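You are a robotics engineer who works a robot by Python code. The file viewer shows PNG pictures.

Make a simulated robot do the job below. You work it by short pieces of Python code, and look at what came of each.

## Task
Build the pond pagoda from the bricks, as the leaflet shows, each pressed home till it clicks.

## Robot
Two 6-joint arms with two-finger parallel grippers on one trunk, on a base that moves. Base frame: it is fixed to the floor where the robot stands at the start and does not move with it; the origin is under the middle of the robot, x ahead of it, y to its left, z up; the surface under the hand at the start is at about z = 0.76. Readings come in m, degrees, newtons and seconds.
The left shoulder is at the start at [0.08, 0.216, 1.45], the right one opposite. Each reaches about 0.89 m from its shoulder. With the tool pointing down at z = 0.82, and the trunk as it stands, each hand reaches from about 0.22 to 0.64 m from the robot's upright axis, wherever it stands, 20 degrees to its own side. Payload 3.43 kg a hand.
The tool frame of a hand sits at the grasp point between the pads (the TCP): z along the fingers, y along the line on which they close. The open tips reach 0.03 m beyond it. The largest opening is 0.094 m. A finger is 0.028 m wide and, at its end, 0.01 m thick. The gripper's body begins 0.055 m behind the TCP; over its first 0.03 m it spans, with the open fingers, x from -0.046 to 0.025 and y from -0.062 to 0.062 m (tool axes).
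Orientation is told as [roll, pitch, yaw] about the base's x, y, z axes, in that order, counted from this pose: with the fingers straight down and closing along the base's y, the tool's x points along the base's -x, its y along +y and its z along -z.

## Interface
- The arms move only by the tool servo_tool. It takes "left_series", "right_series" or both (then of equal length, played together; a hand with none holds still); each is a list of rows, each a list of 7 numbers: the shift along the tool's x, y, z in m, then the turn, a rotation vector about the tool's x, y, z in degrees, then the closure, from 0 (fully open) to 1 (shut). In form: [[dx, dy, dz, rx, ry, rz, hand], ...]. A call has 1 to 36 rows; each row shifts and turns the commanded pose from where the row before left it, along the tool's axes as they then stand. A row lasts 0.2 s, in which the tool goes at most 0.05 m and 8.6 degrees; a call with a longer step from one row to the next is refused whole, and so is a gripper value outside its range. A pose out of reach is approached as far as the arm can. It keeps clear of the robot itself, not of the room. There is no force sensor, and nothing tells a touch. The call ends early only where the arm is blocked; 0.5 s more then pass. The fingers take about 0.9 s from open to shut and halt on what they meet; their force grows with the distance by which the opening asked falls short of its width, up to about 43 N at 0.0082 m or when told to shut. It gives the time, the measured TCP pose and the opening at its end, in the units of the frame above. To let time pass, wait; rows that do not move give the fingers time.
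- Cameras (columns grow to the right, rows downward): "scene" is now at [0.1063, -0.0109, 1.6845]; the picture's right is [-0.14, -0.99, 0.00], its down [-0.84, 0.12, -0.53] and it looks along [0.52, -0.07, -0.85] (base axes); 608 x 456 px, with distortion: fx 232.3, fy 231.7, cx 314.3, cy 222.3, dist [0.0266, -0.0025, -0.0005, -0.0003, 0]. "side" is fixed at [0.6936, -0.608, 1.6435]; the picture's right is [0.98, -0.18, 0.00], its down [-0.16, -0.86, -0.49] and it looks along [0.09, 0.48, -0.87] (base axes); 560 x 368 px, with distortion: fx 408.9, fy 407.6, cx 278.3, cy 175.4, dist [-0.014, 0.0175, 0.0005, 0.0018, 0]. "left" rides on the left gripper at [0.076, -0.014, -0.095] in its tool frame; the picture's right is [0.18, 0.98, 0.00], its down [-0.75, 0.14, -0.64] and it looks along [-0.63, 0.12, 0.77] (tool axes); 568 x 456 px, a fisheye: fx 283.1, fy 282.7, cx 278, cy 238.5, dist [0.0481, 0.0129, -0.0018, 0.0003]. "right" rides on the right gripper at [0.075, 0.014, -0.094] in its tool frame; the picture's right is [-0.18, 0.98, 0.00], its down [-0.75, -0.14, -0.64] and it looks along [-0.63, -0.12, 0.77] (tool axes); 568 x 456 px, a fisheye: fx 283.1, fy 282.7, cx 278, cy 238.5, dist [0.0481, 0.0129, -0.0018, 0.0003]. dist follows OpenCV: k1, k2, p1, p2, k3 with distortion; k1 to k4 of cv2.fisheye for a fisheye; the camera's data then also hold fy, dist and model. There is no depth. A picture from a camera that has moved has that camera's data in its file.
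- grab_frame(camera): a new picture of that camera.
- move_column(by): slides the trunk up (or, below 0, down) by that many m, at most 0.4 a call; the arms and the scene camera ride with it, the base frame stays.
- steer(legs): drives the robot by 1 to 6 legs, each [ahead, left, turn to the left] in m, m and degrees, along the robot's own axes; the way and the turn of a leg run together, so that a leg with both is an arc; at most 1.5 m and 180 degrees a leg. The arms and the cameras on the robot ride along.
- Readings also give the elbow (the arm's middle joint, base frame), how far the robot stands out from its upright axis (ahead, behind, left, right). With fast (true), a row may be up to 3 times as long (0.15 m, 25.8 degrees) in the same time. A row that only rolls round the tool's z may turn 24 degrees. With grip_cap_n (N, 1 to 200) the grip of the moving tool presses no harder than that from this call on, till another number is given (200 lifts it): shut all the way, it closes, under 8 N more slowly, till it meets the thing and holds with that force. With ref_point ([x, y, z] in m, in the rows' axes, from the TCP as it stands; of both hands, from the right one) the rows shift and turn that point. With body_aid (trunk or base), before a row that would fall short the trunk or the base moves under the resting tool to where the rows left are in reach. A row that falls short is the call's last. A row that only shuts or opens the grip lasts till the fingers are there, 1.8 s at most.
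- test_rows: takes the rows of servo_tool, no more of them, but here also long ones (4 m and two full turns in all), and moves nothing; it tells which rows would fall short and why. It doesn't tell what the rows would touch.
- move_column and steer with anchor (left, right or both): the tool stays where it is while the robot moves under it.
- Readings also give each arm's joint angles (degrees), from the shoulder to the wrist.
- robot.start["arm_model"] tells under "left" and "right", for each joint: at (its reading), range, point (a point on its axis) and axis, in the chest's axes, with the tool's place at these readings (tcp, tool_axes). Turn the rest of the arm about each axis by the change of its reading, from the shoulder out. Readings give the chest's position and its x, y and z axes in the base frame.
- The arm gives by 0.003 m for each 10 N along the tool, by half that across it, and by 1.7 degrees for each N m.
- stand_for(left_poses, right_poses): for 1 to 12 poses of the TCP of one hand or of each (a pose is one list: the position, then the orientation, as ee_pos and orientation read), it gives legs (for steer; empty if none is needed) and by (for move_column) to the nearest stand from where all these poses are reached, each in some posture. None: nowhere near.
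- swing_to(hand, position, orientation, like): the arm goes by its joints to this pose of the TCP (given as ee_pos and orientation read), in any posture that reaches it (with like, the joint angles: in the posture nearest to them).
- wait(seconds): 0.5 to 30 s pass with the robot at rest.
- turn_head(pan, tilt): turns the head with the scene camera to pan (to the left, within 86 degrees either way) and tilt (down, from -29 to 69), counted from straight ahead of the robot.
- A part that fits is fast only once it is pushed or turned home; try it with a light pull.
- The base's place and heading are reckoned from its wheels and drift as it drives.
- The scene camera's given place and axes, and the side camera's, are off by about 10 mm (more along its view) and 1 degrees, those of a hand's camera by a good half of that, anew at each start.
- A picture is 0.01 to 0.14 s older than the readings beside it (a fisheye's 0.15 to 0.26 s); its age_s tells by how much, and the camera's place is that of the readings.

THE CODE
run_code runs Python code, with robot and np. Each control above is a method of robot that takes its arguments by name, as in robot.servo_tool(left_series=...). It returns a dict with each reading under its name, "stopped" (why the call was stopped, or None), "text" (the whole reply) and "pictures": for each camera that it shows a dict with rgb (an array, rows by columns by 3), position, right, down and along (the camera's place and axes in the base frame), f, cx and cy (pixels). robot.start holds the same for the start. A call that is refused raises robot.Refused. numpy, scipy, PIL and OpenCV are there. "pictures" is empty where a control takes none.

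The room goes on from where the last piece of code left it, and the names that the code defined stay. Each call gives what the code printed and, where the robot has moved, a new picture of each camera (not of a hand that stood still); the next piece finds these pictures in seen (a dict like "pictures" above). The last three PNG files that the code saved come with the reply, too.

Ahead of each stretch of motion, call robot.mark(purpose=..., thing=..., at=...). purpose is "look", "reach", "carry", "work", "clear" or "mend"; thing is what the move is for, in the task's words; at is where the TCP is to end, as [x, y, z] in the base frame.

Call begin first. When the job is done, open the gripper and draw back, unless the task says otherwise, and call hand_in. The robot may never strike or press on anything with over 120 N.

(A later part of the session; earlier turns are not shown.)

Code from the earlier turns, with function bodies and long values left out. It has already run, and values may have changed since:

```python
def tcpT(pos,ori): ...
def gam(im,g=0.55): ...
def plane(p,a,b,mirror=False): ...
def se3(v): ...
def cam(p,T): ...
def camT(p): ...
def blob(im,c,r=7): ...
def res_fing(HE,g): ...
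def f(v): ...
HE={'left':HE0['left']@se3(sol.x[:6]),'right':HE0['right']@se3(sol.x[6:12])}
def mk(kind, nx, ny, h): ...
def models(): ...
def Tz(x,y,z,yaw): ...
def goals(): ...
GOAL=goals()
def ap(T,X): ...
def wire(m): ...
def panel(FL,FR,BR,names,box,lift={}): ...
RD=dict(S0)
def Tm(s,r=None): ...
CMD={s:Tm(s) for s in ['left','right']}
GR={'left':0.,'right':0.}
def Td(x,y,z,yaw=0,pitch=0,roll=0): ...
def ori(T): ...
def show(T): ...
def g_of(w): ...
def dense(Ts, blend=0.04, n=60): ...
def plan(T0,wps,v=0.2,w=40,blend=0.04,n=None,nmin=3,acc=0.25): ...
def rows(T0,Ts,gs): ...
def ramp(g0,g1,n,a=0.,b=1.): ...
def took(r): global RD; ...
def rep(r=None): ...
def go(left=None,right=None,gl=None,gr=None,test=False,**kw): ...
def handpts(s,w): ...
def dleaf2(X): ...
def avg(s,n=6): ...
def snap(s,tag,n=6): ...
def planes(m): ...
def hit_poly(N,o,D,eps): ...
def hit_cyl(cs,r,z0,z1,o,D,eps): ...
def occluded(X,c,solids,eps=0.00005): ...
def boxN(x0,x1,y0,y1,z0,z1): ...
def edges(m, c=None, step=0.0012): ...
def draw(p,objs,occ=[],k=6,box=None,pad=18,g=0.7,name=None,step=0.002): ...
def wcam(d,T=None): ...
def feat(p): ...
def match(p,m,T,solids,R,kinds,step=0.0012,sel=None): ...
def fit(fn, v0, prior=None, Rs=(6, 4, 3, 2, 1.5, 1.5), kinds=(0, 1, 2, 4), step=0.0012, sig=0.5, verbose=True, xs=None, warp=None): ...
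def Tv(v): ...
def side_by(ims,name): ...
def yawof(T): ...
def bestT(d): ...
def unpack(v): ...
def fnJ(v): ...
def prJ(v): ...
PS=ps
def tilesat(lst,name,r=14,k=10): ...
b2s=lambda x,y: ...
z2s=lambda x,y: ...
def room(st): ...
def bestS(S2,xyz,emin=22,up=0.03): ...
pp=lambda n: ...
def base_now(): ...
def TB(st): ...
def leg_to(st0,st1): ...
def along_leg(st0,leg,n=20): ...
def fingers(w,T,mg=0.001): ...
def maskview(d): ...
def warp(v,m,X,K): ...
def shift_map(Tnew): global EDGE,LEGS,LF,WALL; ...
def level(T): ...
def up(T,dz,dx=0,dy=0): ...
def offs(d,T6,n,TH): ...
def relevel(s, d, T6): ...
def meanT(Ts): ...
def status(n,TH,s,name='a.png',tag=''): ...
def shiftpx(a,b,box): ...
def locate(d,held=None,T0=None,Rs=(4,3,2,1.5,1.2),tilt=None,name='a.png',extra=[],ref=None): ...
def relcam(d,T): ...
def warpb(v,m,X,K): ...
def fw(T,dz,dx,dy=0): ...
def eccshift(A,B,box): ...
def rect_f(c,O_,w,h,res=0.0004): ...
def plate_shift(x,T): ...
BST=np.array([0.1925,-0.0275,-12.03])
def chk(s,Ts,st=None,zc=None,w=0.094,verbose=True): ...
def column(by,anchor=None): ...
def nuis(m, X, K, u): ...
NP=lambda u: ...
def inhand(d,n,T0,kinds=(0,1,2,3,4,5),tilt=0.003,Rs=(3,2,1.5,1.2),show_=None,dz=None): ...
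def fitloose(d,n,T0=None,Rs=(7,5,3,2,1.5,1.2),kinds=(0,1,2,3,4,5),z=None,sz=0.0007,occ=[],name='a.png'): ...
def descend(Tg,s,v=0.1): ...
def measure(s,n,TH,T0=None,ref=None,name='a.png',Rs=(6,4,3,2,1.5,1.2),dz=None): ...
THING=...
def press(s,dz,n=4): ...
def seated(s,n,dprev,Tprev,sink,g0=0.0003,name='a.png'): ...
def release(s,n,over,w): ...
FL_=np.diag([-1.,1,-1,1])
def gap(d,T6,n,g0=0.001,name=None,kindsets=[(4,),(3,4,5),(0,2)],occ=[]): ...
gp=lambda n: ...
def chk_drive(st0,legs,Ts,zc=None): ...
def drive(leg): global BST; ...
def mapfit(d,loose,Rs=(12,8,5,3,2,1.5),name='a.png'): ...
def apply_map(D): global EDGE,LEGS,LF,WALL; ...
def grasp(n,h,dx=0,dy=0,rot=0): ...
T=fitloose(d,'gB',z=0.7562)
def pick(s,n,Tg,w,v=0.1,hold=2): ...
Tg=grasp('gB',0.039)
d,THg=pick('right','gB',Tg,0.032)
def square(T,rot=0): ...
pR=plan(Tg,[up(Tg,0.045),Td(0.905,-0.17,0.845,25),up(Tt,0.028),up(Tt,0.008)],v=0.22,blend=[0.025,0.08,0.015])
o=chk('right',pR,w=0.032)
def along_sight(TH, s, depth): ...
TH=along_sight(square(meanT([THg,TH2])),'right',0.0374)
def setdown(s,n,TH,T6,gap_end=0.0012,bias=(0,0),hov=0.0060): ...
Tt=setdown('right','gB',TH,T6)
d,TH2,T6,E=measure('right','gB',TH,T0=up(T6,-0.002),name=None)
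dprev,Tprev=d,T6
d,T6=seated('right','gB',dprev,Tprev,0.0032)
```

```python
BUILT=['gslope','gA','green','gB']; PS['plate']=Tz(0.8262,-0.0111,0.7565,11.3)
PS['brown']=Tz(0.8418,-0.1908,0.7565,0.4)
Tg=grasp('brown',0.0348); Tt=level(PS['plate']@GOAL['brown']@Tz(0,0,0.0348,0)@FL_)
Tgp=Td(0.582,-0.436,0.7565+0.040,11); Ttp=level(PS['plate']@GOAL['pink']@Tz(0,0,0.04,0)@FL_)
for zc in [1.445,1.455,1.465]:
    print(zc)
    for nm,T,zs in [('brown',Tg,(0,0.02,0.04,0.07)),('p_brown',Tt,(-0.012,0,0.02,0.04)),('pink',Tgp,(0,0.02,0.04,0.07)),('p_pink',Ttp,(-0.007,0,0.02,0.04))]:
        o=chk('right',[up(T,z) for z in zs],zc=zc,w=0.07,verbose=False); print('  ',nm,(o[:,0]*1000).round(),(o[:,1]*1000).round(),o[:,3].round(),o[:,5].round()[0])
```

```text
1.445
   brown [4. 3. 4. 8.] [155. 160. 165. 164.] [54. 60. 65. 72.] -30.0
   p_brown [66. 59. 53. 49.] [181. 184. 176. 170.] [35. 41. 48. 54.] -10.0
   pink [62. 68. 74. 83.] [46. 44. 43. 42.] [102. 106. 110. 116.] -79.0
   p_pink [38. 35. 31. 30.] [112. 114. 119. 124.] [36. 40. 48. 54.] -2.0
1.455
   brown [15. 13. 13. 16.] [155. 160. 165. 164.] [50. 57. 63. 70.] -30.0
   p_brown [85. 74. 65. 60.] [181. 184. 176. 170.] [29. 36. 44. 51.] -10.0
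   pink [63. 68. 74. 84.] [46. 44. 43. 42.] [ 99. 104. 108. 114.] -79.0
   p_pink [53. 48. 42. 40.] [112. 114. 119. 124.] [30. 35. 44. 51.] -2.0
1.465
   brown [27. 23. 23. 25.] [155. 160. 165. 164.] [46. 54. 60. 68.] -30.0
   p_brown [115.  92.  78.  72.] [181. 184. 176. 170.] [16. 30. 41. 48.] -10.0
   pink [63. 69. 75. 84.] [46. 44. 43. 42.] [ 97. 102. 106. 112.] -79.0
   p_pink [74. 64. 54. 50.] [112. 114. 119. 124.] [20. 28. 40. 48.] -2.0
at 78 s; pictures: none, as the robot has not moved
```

```python
cu=release('right','gB',0.011,0.052)
column(0.05)
robot.mark(purpose='reach',thing=THING['brown'],at=Tg[:3,3].round(4).tolist())
pR=plan(CMD['right'],[Td(0.84,-0.13,0.862,4),up(Tg,0.036)],v=0.18,blend=0.05); o=chk('right',pR,w=0.08); print((o[:,0]*1000).round())
go(right=pR+[pR[-1]]*3,gr=ramp(GR['right'],g_of(0.080),len(pR)+3,0,0.5))
d=snap('right','hover brown')
T6=locate(d,name=None,Rs=(7,5,3,2,1.5,1.2),tilt=0.004)
fitloose(d,'redB',sz=0.004,name=None)
fitloose(d,'brown',sz=0.004,name=None); T=fitloose(d,'brown',z=0.7562)
```

```text
t 79.4 stopped None chest [0.1935, -0.2413, 1.4313] base [0.1898, -0.2413, 47.1]
  left ([0.3961, 0.3013, 0.8698], [0.2, 0.3, 71.2]) w 0.0844 err mm [-1.4 -1.7  0.8] [-0.22  0.29 -0.17] [0.5, 16.7, 0.0, 76.6, 0.1, -93.5, 23.4]
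  right ([0.8254, -0.0115, 0.8207], [0.3, -0.1, 11.3]) w 0.0521 err mm [-0.5 -0.8  1.4] [ 0.31 -0.04  0.3 ] [10.2, 33.2, 0.0, 40.9, 0.2, -73.8, 25.8]
t 80.6 stopped None chest [0.1935, -0.2411, 1.4814] base [0.1898, -0.2413, 47.1]
  left ([0.3966, 0.3018, 0.9203], [0.1, 0.5, 71.1]) w 0.0844 err mm [-0.9 -1.2  1.3] [-0.44  0.26 -0.27] [0.5, 16.7, 0.0, 76.5, 0.1, -93.5, 23.4]
  right ([0.8262, -0.0113, 0.87], [0.2, -0.0, 11.3]) w 0.0521 err mm [ 0.3 -0.6  0.7] [0.2  0.04 0.3 ] [10.1, 33.5, 0.0, 40.3, 0.2, -73.8, 25.8]
[[0.6781, 0.735, -0.0007], [-0.735, 0.6781, 0.0], [0.0005, 0.0005, 1.0]]
right clear mm arm 39 hand 164 wall 82 | elbow 40.8..56.6 wristpitch max 79 yaw -30..-11
[91. 81. 68. 57. 49. 43. 40. 39.]
t 82.9 stopped None chest [0.1932, -0.2415, 1.4814] base [0.1898, -0.2413, 47.1]
  left ([0.3965, 0.3016, 0.9208], [0.0, 0.3, 71.2]) w 0.0844 err mm [-1.  -1.4  1.8] [-0.28  0.1  -0.17] [0.5, 16.7, 0.0, 76.5, 0.1, -93.6, 23.4]
  right ([0.8421, -0.1906, 0.8274], [-0.1, 0.0, 0.6]) w 0.0799 err mm [0.3 0.2 0.1] [-0.1 -0.   0.2] [29.6, 20.5, 0.0, 53.8, 0.1, -74.4, 17.1]
fit [(0, 0, 1502, 0.15), (0, 1, 193, 0.21), (0, 2, 56, 0.53), (0, 3, 13, 0.29), (0, 4, 166, 0.21)]
plate [ 0.8256 -0.0119  0.7561] yaw 11.45 tilt [ 0.02 -0.13] sd [0.14 0.18 0.2 ]
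redB [ 0.9228 -0.1709  0.7552] yaw 76.18 sd [1.14 0.14 1.11] nuis [-0.01 -0.05 -0.11  0.61] n 481 med 0.27
brown [ 0.8433 -0.1923  0.7523] yaw -0.45 sd [0.6  0.17 1.22] nuis [-0.08  0.04 -0.14  0.72] n 458 med 0.43
brown [ 0.8419 -0.1927  0.7564] yaw -0.12 sd [0.31 0.14 0.59] nuis [ 0.05  0.06 -0.1   0.71] n 509 med 0.28
at 83 s; pictures: scene, right, left, side, a.png
```

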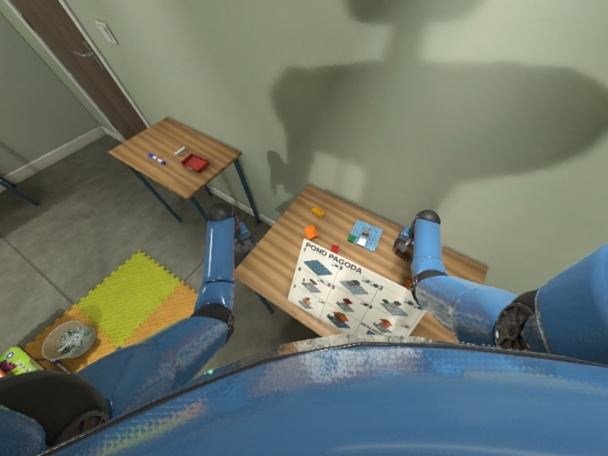

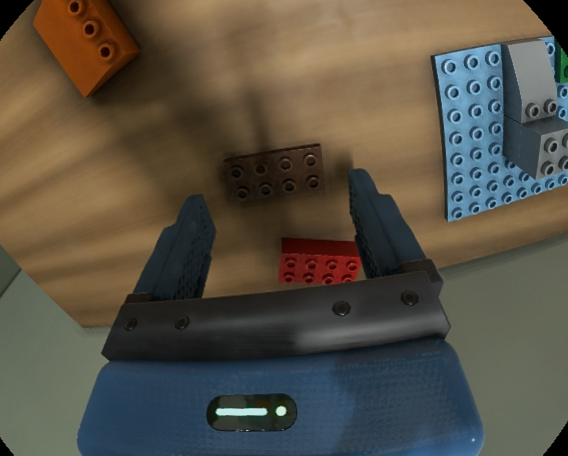

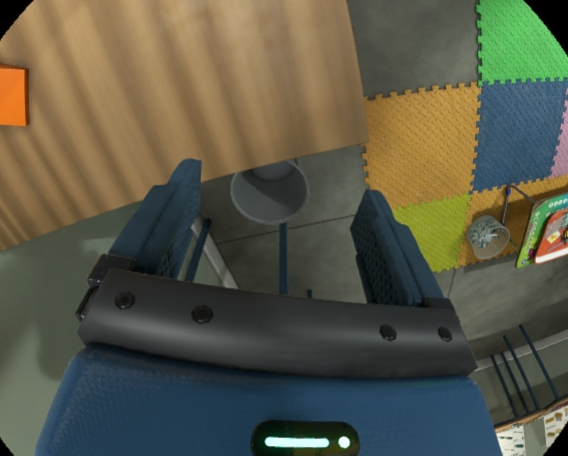

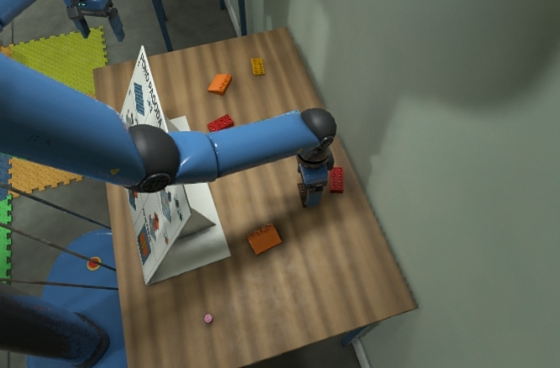

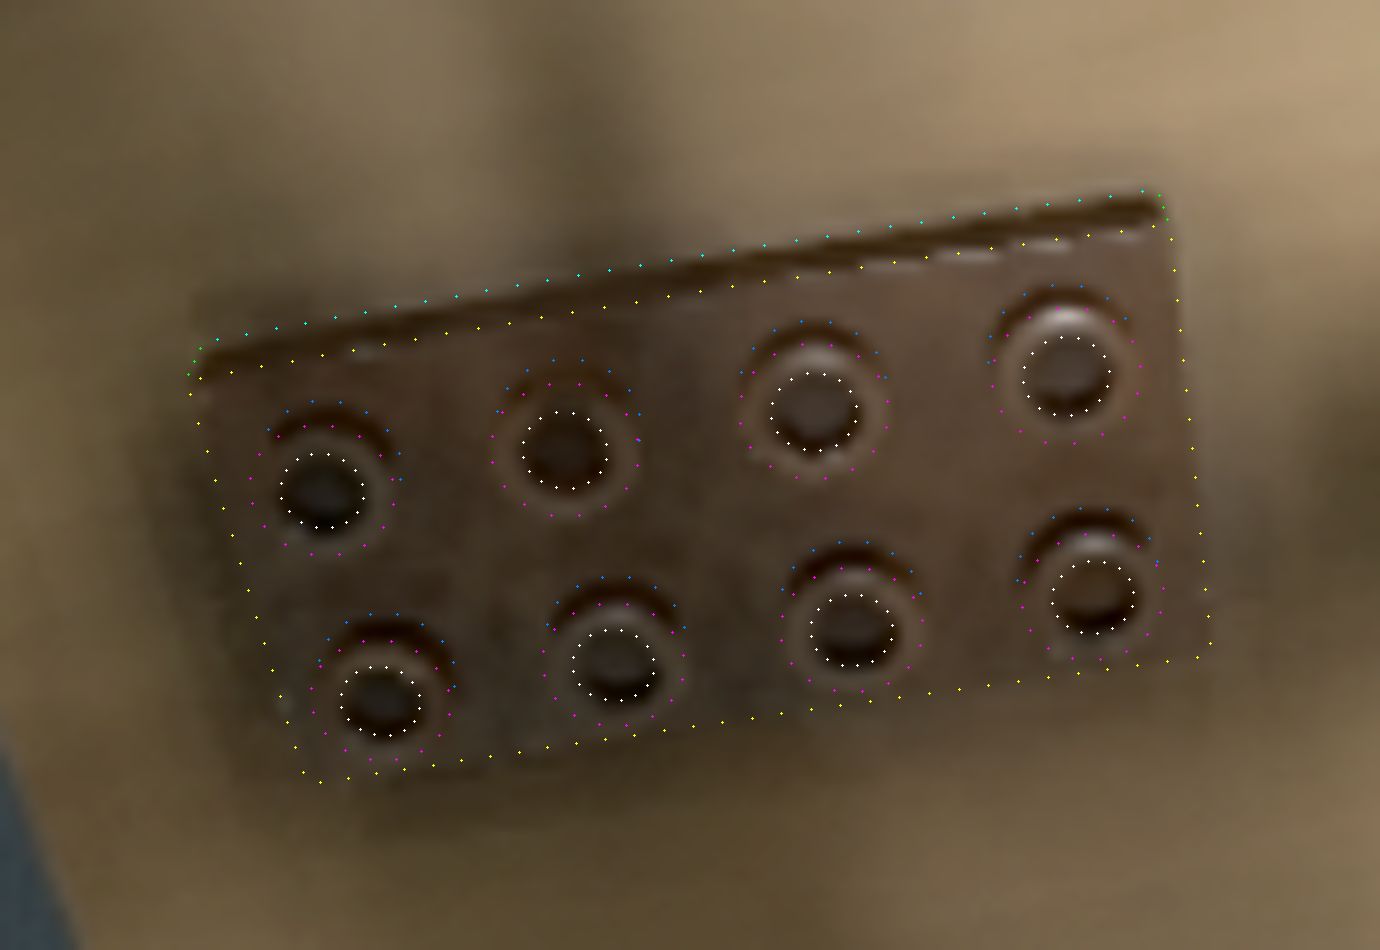

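```python
import inspect
for k,v in PS.items(): print(k,np.round(v[:3,3],4),round(yawof(v),2))
for k,v in GOAL.items(): print(k,np.round(v[:3,3],4),round(yawof(v),2))
print(GR,BST)
```

```text
plate [ 0.8262 -0.0111  0.7565] 11.3
gslope [0.5724 0.2872 0.7558] -12.04
gA [0.5942 0.1601 0.7557] -40.33
green [ 0.7075 -0.0845  0.7555] 24.37
gB [ 0.9272 -0.3595  0.7562] 41.33
brown [ 0.8418 -0.1908  0.7565] 0.4
pink [ 0.582  -0.4363  0.7562] -0.69
redA [0.6635 0.0489 0.7562] 23.29
redB [ 0.922  -0.1701  0.7562] 75.77
orA [0.6787 0.1937 0.7562] -29.7
orB [ 0.723  -0.2872  0.7562] 107.31
yel [0.7979 0.2412 0.7562] 83.98
plate [0. 0. 0.] 0.0
gslope [-0.04    0.      0.0064] 0.0
gA [0.     0.     0.0064] 0.0
gB [0.     0.     0.0256] 0.0
green [-0.048   0.048   0.0064] 0.0
brown [0.     0.     0.0448] 0.0
pink [-0.056   0.056   0.0128] 0.0
redA [0.     0.016  0.0512] 0.0
redB [ 0.     -0.016   0.0512] 0.0
orA [0.     0.024  0.0704] -90.0
orB [ 0.     -0.024   0.0704] 90.0
yel [0.     0.     0.0896] 0.0
{'left': np.float64(0.10828025477707004), 'right': np.float64(0.15074309978768585)} [ 0.194  -0.2419 47.3424]
at 83 s; pictures: none, as the robot has not moved
```

```python
print(np.round(T,4)); print(np.round(CMD['right'],4))
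d=snap('right','hover brown'); Tb=fitloose(d,'brown',T0=T,name='a.png')
from PIL import Image
Image.fromarray(np.clip(d['p']['rgb'],0,255).astype(np.uint8)).resize((1136,912)).save('b.png')
```

```text
[[ 1.      0.0022  0.      0.8419]
 [-0.0022  1.     -0.     -0.1927]
 [-0.      0.      1.      0.7564]
 [ 0.      0.      0.      1.    ]]
[[-1.     -0.007   0.      0.8418]
 [-0.007   1.      0.     -0.1908]
 [ 0.      0.     -1.      0.8273]
 [ 0.      0.      0.      1.    ]]
brown [ 0.8419 -0.1926  0.7565] yaw 0.28 sd [0.3  0.13 0.57] nuis [-0.    0.12 -0.1   0.72] n 532 med 0.21
at 83 s; pictures: a.png, b.png
```

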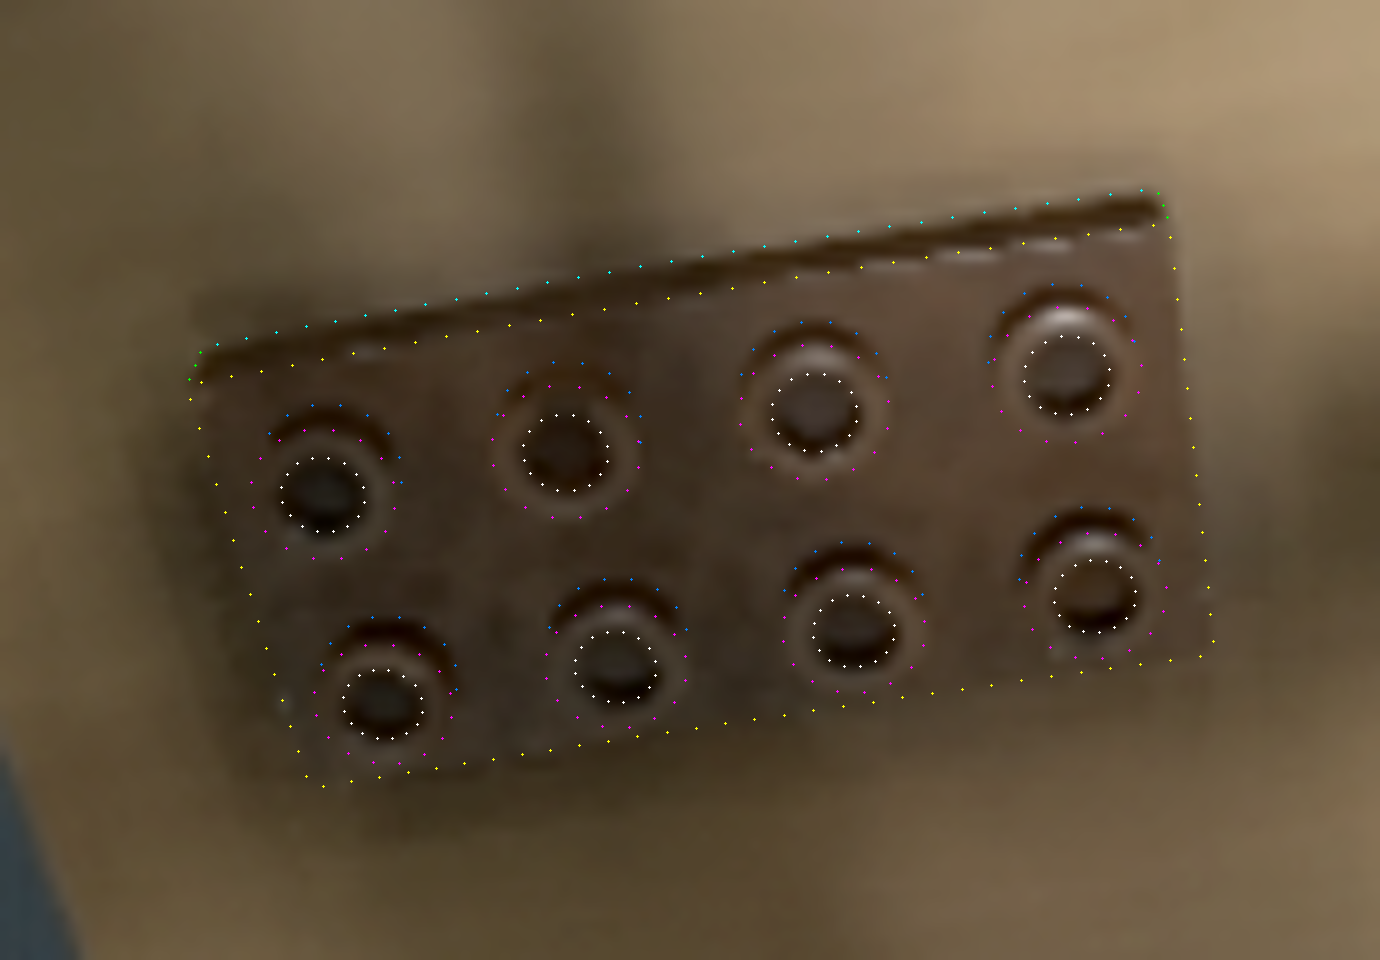

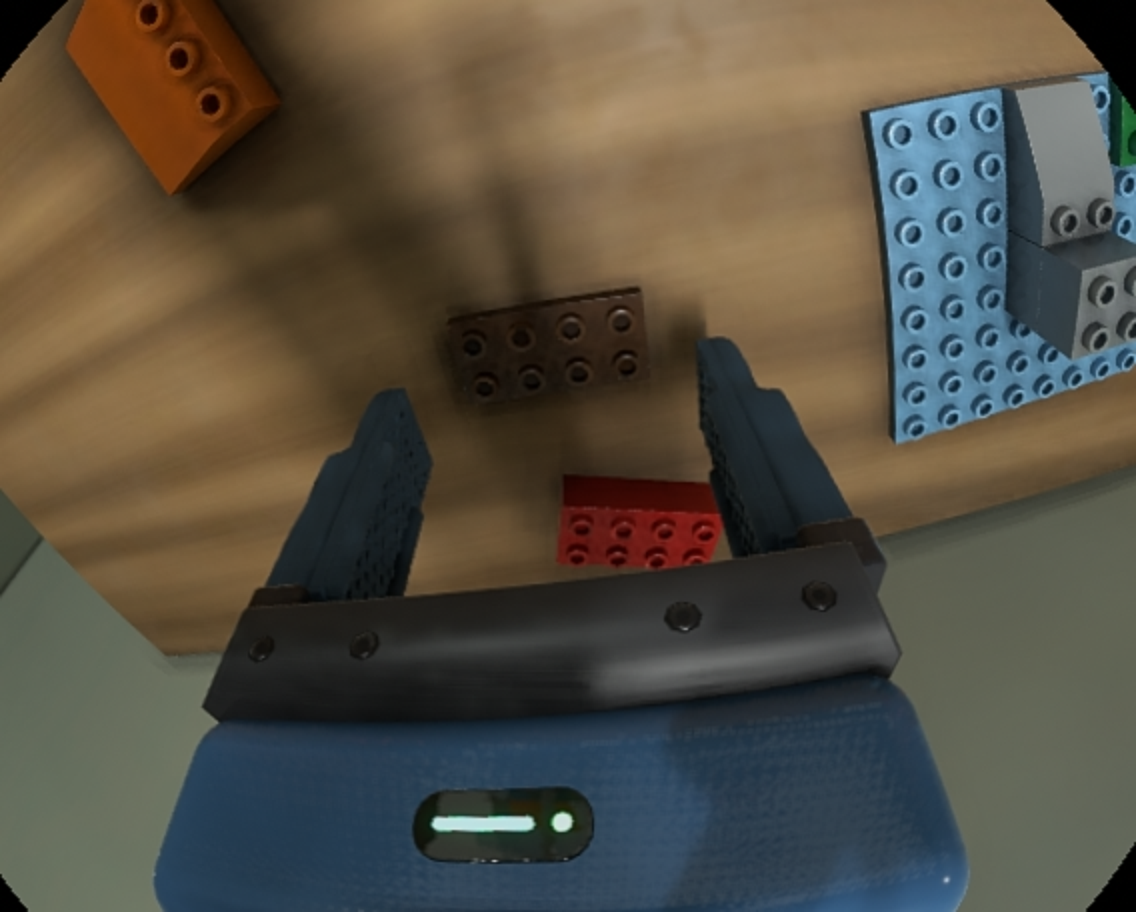

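```python
PS['brown']=Tz(0.8419,-0.19265,0.7564,0.1)
Tg=grasp('brown',0.0347); print(np.round(Tg[:3,3],4),ori(Tg))
robot.mark(purpose='reach',thing=THING['brown'],at=Tg[:3,3].round(4).tolist())
d,THg=pick('right','brown',Tg,0.064)
print(RD['right_gripper_width'])
```

```text
[ 0.8419 -0.1926  0.7911] [0.  0.  0.1]
right clear mm arm 40 hand 154 wall 85 | elbow 38.8..50.8 wristpitch max 72 yaw -30..-30
t 84.6 stopped None chest [0.1932, -0.2415, 1.4814] base [0.1898, -0.2413, 47.1]
  left ([0.3965, 0.3017, 0.9208], [0.0, 0.3, 71.2]) w 0.0844 err mm [-1.  -1.3  1.8] [-0.28  0.1  -0.17] [0.5, 16.7, 0.0, 76.5, 0.1, -93.6, 23.4]
  right ([0.8406, -0.1932, 0.7928], [-0.1, 0.0, 0.6]) w 0.0627 err mm [-1.3 -0.6  1.7] [-0.1 -0.   0.5] [29.9, 24.9, 0.0, 39.6, 0.1, -64.5, 16.8]
in hand brown [-0.06 -0.2  34.76] rot [ 0.   -0.01 -0.06] sd [0.48 0.15 0.76] nuis [ 0.02  0.07 -0.09  0.62] n 482 med 0.24
0.0627
at 85 s; pictures: scene, right, side, b.png
```

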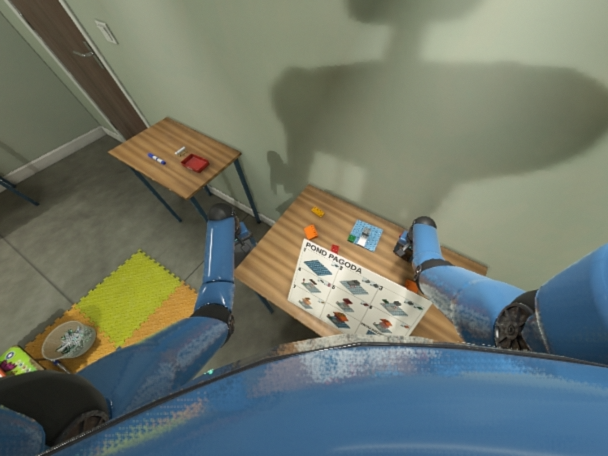

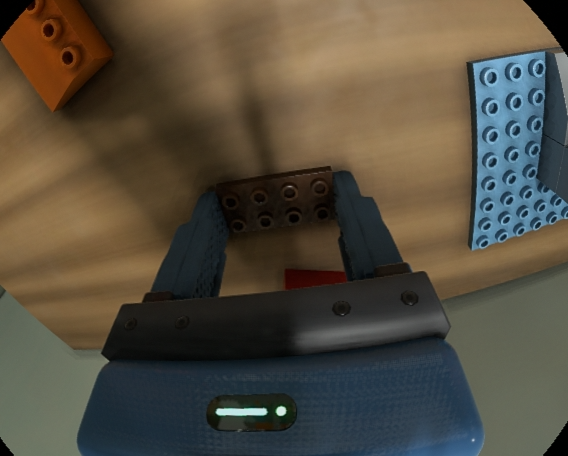

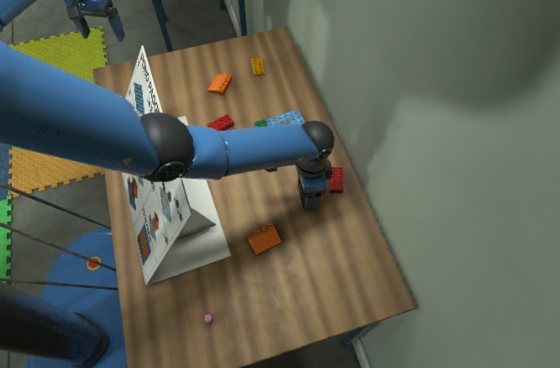

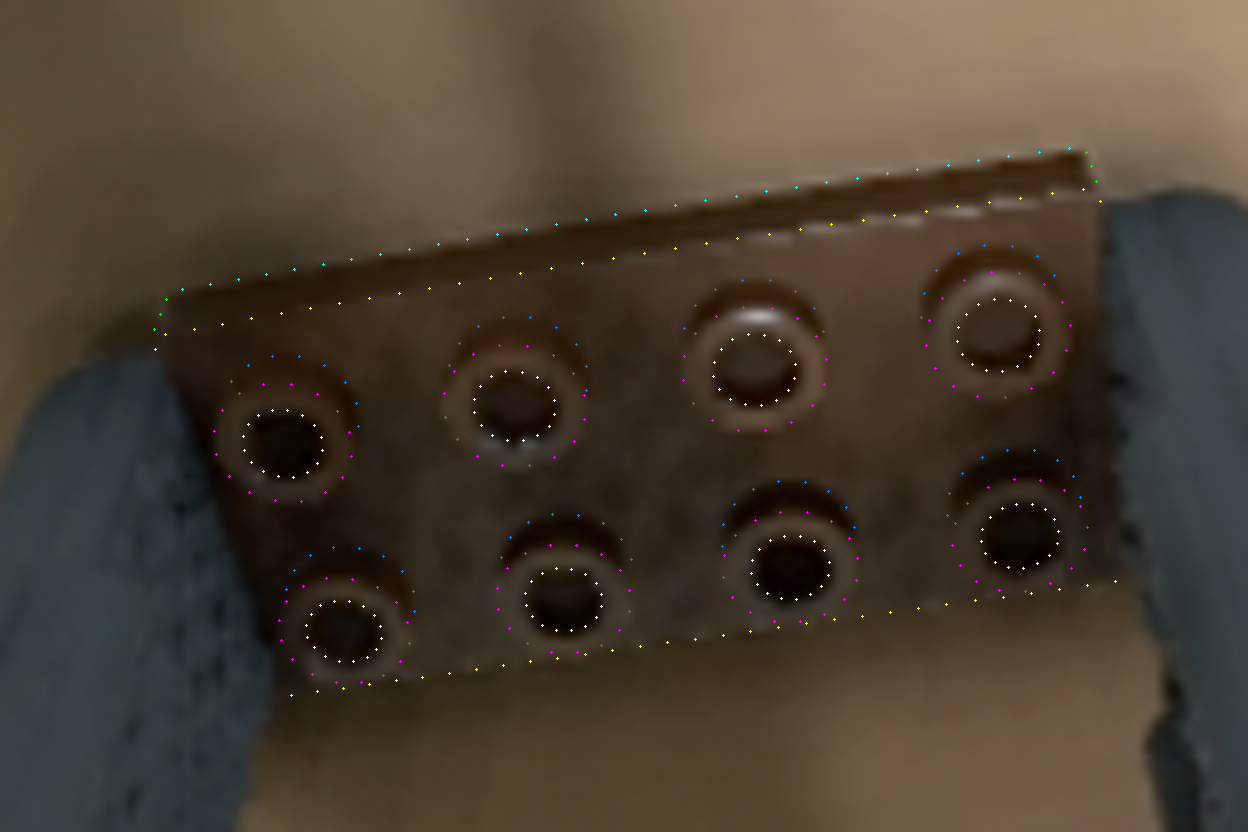

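```python
PS['plate']=Tz(0.8259,-0.0115,0.7563,11.4)
Tt=level(PS['plate']@GOAL['brown']@np.linalg.inv(THg)); print(Tt[:3,3].round(4),ori(Tt))
c0=CMD['right']
wps=[up(c0,0.05),up(Tt,0.036,0.004,-0.09),up(Tt,0.033)]
pl=plan(c0,wps,v=0.2,blend=0.04); print(len(pl))
for P in pl: print((P[:3,3]).round(4),round(ori(P)[2],1))
chk('right',pl,w=0.064)
for zc in (1.4814,1.47,1.46,1.4564,1.45):
    print(zc); chk('right',[up(Tt,0.008),up(Tt,0.0),up(Tt,-0.010)],zc=zc,w=0.064)
```

```text
[ 0.8258 -0.0113  0.8359] [ 0.      0.     11.4636]
9
[ 0.8419 -0.1926  0.7973] 0.1
[ 0.8419 -0.1926  0.8158] 0.1
[ 0.8401 -0.1787  0.842 ] 1.8
[ 0.8354 -0.1434  0.8577] 6.2
[ 0.8311 -0.1057  0.8676] 10.0
[ 0.8283 -0.0668  0.8706] 11.4
[ 0.8269 -0.036   0.8697] 11.5
[ 0.8261 -0.0175  0.8691] 11.5
[ 0.8258 -0.0113  0.8689] 11.5
Traceback (most recent call last):
  File "code87", line 7, in <module>
    chk('right',pl,w=0.064)
    ~~~^^^^^^^^^^^^^^^^^^^^
  File "code51", line 3, in chk
    def chk(s,Ts,st=None,zc=None,w=0.094,verbose=True): return _chk(s,Ts,BST if st is None else st,zc,w,verbose)
                                                               ~~~~^^^^^^^^^^^^^^^^^^^^^^^^^^^^^^^^^^^^^^^^^^^^^
  File "code15", line 96, in chk
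    ue,h,fs,_=pl(a,e); er=np.array([d[0]/r,d[1]/r,0]); f=lambda p:S+er*p[0]+np.array([0,0,p[1]])
              ~~^^^^^
TypeError: 'list' object is not callable
at 85 s; pictures: none, as the robot has not moved
```

```python
import linecache,re
path_b=pl
exec(''.join(linecache.getlines('code6')[2:7]))
chk('right',path_b,w=0.064)
for zc in (1.4814,1.47,1.46,1.4564,1.45):
    print(zc); chk('right',[up(Tt,0.008),up(Tt,0.0),up(Tt,-0.010)],zc=zc,w=0.064)
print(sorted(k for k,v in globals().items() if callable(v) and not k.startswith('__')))
```

```text
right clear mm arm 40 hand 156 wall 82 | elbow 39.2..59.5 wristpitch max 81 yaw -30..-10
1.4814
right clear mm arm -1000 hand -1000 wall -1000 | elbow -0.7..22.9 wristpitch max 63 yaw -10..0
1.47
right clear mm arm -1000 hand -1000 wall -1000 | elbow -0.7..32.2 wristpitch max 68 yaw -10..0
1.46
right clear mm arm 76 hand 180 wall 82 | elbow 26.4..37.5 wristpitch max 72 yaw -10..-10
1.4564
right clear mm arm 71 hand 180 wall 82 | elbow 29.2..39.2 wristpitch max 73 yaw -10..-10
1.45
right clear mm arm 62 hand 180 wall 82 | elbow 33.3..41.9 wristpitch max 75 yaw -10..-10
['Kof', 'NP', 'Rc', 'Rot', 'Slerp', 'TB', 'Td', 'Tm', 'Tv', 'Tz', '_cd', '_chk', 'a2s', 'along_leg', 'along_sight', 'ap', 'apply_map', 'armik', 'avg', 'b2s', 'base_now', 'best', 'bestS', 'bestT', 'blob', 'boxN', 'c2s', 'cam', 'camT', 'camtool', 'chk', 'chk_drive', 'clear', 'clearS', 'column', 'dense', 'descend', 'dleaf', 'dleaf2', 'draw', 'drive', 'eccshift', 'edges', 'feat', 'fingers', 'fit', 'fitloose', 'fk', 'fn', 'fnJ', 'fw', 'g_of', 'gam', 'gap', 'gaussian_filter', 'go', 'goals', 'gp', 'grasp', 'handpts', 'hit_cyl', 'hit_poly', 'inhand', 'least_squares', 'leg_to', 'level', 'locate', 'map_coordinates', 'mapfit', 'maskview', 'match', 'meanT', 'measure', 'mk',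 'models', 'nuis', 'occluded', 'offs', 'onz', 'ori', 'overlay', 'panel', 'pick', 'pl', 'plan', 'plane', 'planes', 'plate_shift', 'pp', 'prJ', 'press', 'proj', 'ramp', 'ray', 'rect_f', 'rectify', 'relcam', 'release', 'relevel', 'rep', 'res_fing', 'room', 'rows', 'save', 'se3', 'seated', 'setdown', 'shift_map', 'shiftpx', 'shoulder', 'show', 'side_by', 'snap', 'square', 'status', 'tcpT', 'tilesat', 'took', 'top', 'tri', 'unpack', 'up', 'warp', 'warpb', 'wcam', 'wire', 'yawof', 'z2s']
at 85 s; pictures: none, as the robot has not moved
```

```python
robot.mark(purpose='carry',thing=THING['brown'],at=Tt[:3,3].round(4).tolist())
go(right=path_b)
column(-0.025)
d,TH,T6,E=measure('right','brown',THg)
Image.fromarray(d['p']['rgb']).resize((1136,912)).save('b.png')
```

```text
t 87.0 stopped None chest [0.1927, -0.2423, 1.481] base [0.1898, -0.2413, 47.1]
  left ([0.3963, 0.3013, 0.9208], [0.0, 0.3, 71.2]) w 0.0844 err mm [-1.2 -1.7  1.8] [-0.28  0.1  -0.17] [0.5, 16.7, 0.0, 76.6, 0.1, -93.5, 23.4]
  right ([0.8256, -0.0125, 0.8693], [0.2, -0.1, 12.0]) w 0.0627 err mm [-0.2 -1.2  0.4] [ 0.22 -0.06  0.54] [10.2, 33.6, 0.0, 40.1, 0.1, -73.7, 25.2]
t 88.0 stopped None chest [0.1948, -0.242, 1.4562] base [0.1898, -0.2413, 47.1]
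  left ([0.3962, 0.3024, 0.8952], [0.0, 0.3, 71.2]) w 0.0844 err mm [-1.3 -0.6  1.2] [-0.28  0.1  -0.17] [0.5, 16.6, 0.0, 76.5, 0.1, -93.5, 23.4]
  right ([0.8253, -0.013, 0.8453], [0.2, -0.1, 12.1]) w 0.0627 err mm [-0.5 -1.7  1.4] [ 0.22 -0.06  0.64] [10.2, 33.6, 0.0, 40.3, 0.1, -73.8, 25.2]
[[0.6781, 0.735, 0.0], [-0.735, 0.6781, 0.0], [0.0, 0.0, 1.0]]
in hand brown [-0.33 -0.27 35.33] rot [-0.    0.02 -0.06] sd [0.5  0.16 0.81] nuis [-0.17  0.06 -0.11  0.26] n 470 med 0.26
fit [(0, 0, 1266, 0.23), (0, 1, 190, 0.3), (0, 2, 40, 0.57), (0, 3, 247, 0.4), (0, 4, 62, 0.35)]
plate [ 0.8248 -0.0115  0.7555] yaw 11.12 tilt [-0.18 -0.07] sd [0.09 0.07 0.19]
brick rel. to its seat mm [ 1.39 -0.43  8.28] deg [0.18 0.09 0.29]
at 88 s; pictures: scene, right, left, side, a.png, b.png
```

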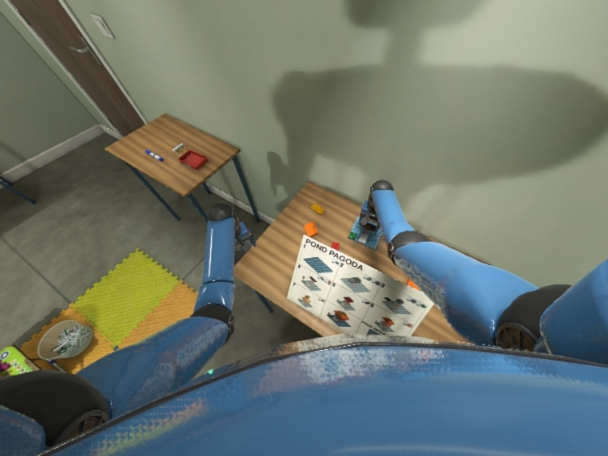

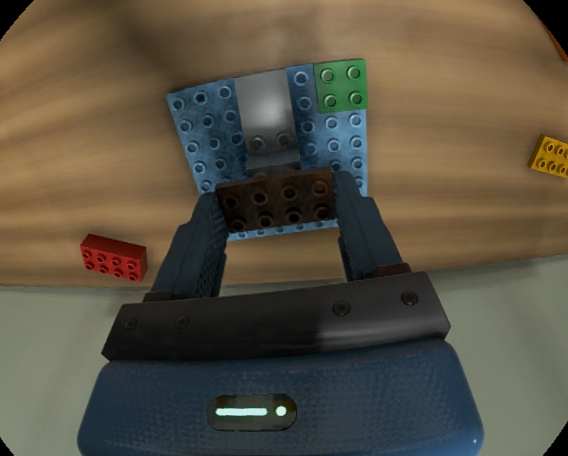

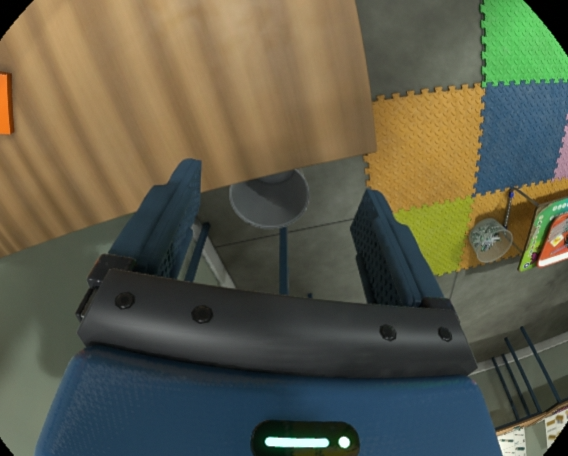

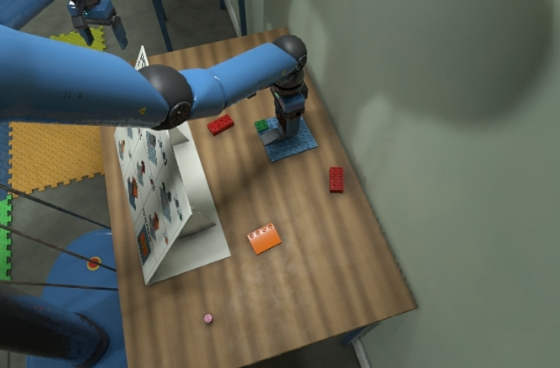

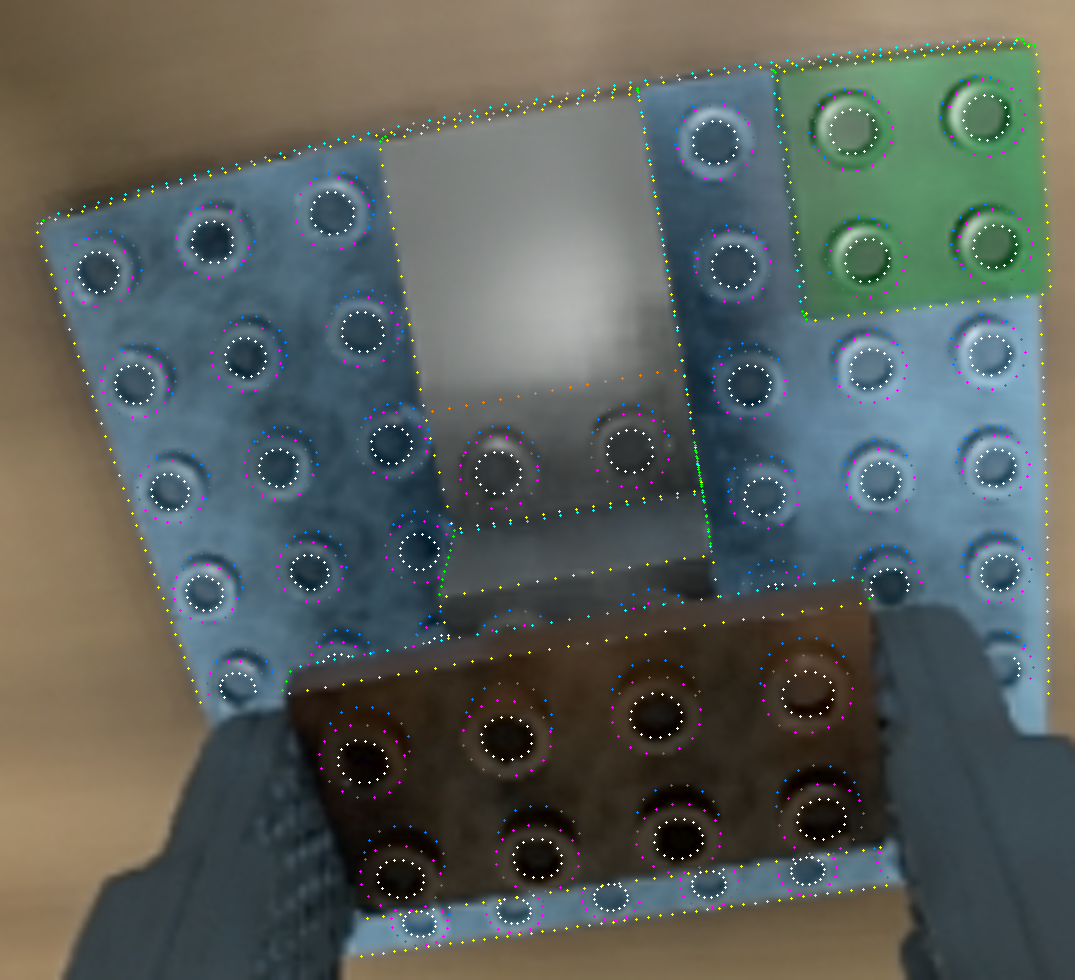

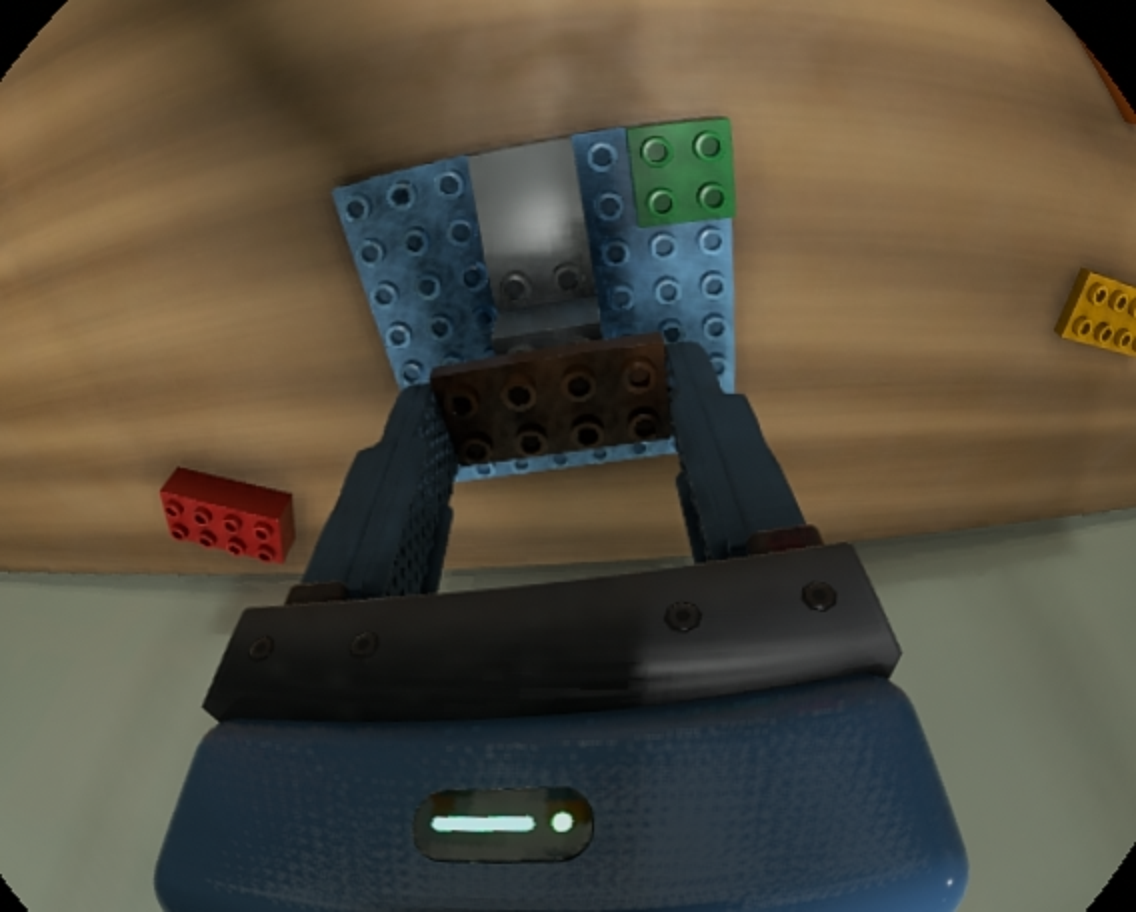

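```python
THu=along_sight(TH,'right',0.0352); print((THu[:3,3]*1000).round(2))
d0,T60=d,T6
Tt=setdown('right','brown',THu,T6)
d,TH2,T6,E=measure('right','brown',THu,ref=(d0,T60))
offs(d,T6,'brown',along_sight(TH2,'right',0.0352))
```

```text
[-0.25 -0.25 35.2 ]
t 89.6 stopped None chest [0.1944, -0.2421, 1.4562] base [0.1898, -0.2413, 47.1]
  left ([0.396, 0.3025, 0.8957], [-0.1, 0.3, 71.2]) w 0.0844 err mm [-1.5 -0.5  1.7] [-0.32  0.   -0.17] [0.5, 16.7, 0.0, 76.5, 0.1, -93.5, 23.4]
  right ([0.8239, -0.0121, 0.8396], [0.1, 0.0, 11.4]) w 0.0627 err mm [-0.6 -0.9  2.9] [0.1  0.02 0.22] [10.1, 34.1, 0.0, 38.1, 0.1, -72.1, 25.8]
in hand brown [-0.2  -0.21 35.14] rot [-0.    0.06 -0.11] sd [0.5  0.15 0.8 ] nuis [-0.19  0.07 -0.11  0.27] n 472 med 0.26
fit [(0, 0, 1277, 0.23), (0, 1, 190, 0.33), (0, 2, 36, 0.6), (0, 3, 248, 0.35), (0, 4, 41, 0.46)]
plate [ 0.8247 -0.0115  0.7537] yaw 10.96 tilt [-0.34  0.1 ] sd [0.09 0.07 0.18]
brick rel. to its seat mm [-0.03 -0.18  3.01] deg [ 0.33 -0.05  0.11]
brick rel. to its seat mm [ 0.01 -0.19  2.95] deg [ 0.33 -0.05  0.11]
at 90 s; pictures: scene, right, side, a.png
```

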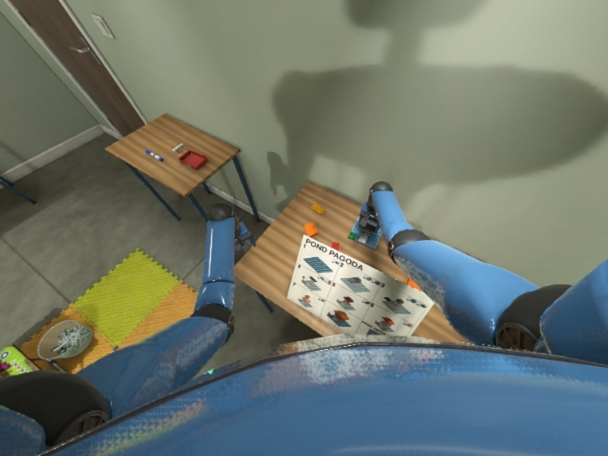

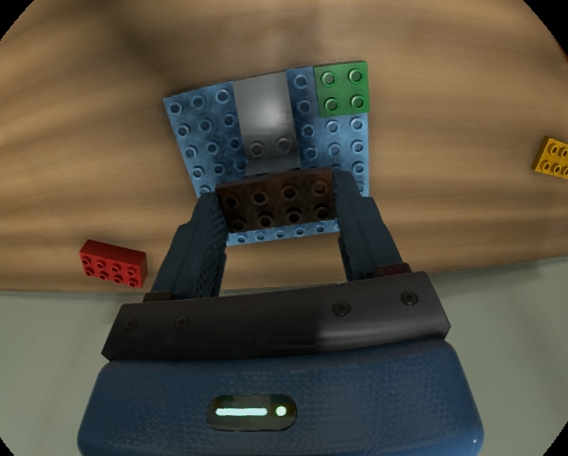

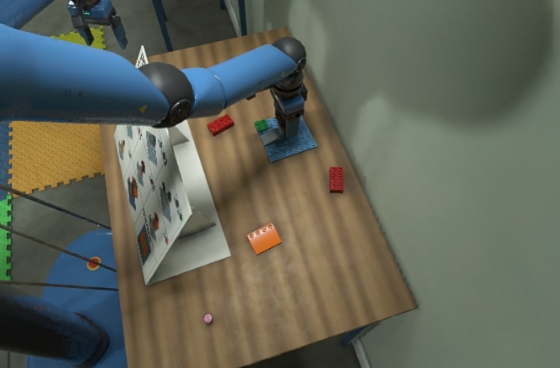

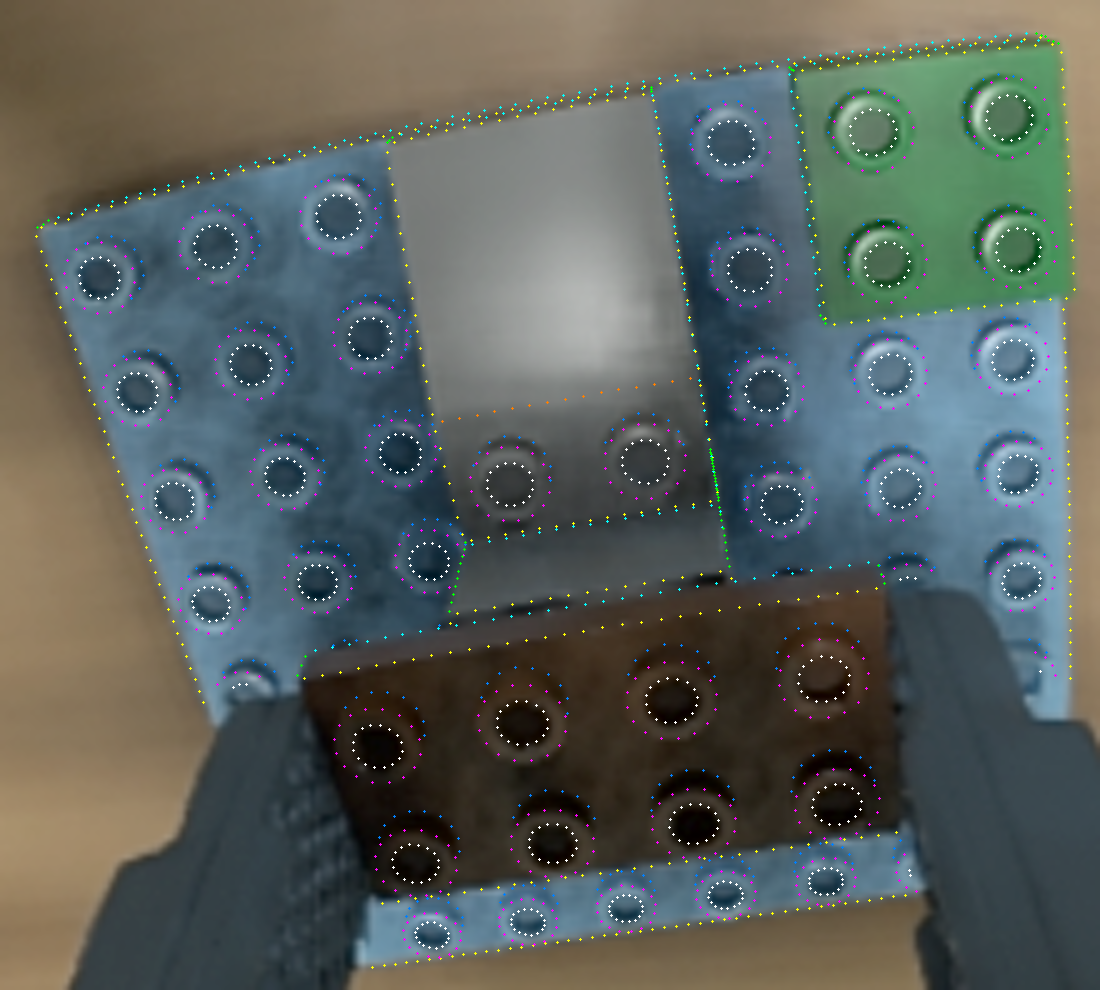

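```python
chk('right',[up(CMD['right'],-0.012)],w=0.064)
dp,Tp=d,T6
c0=press('right',0.012)
d,T6=seated('right','brown',dp,Tp,0.003)
TH3=inhand(d,'brown',TH2); offs(d,T6,'brown',TH3)
```

```text
right clear mm arm 83 hand 179 wall 83 | elbow 29.4..29.4 wristpitch max 67 yaw -10..-10
t 90.9 stopped None chest [0.1887, -0.2445, 1.456] base [0.1897, -0.2414, 47.1]
  left ([0.3937, 0.3008, 0.8957], [-0.1, 0.3, 71.2]) w 0.0844 err mm [-3.8 -2.2  1.7] [-0.32  0.   -0.17] [0.5, 16.7, 0.0, 76.4, 0.1, -93.4, 23.4]
  right ([0.8248, -0.0118, 0.8373], [0.1, -0.1, 11.3]) w 0.0627 err mm [ 0.3 -0.6 12.6] [ 0.12 -0.08  0.12] [10.1, 36.2, 0.0, 33.3, 0.0, -69.4, 25.8]
fit [(0, 0, 1259, 0.24), (0, 1, 191, 0.35), (0, 2, 33, 0.53), (0, 3, 248, 0.38), (0, 4, 41, 0.5)]
plate [ 0.8245 -0.0115  0.7449] yaw 10.99 tilt [-0.32  0.21] sd [0.09 0.07 0.18]
brown gap mm ['(4,) 0.22 (0.36, n 125)', '(3, 4, 5) 0.33 (0.31, n 307)', '(0, 2) -0.30 (0.44, n 111)']
tool above plate top mm 73.36 chest pitch [-0.0032, -0.0015, 1.0]
in hand brown [-0.33 -0.28 35.3 ] rot [-0.    0.08  0.01] sd [0.5  0.16 0.8 ] nuis [-0.18  0.04 -0.11  0.34] n 470 med 0.24
brick rel. to its seat mm [ 0.17 -0.19 -0.34] deg [ 0.32 -0.13  0.2 ]
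at 91 s; pictures: scene, right, side, a.png
```

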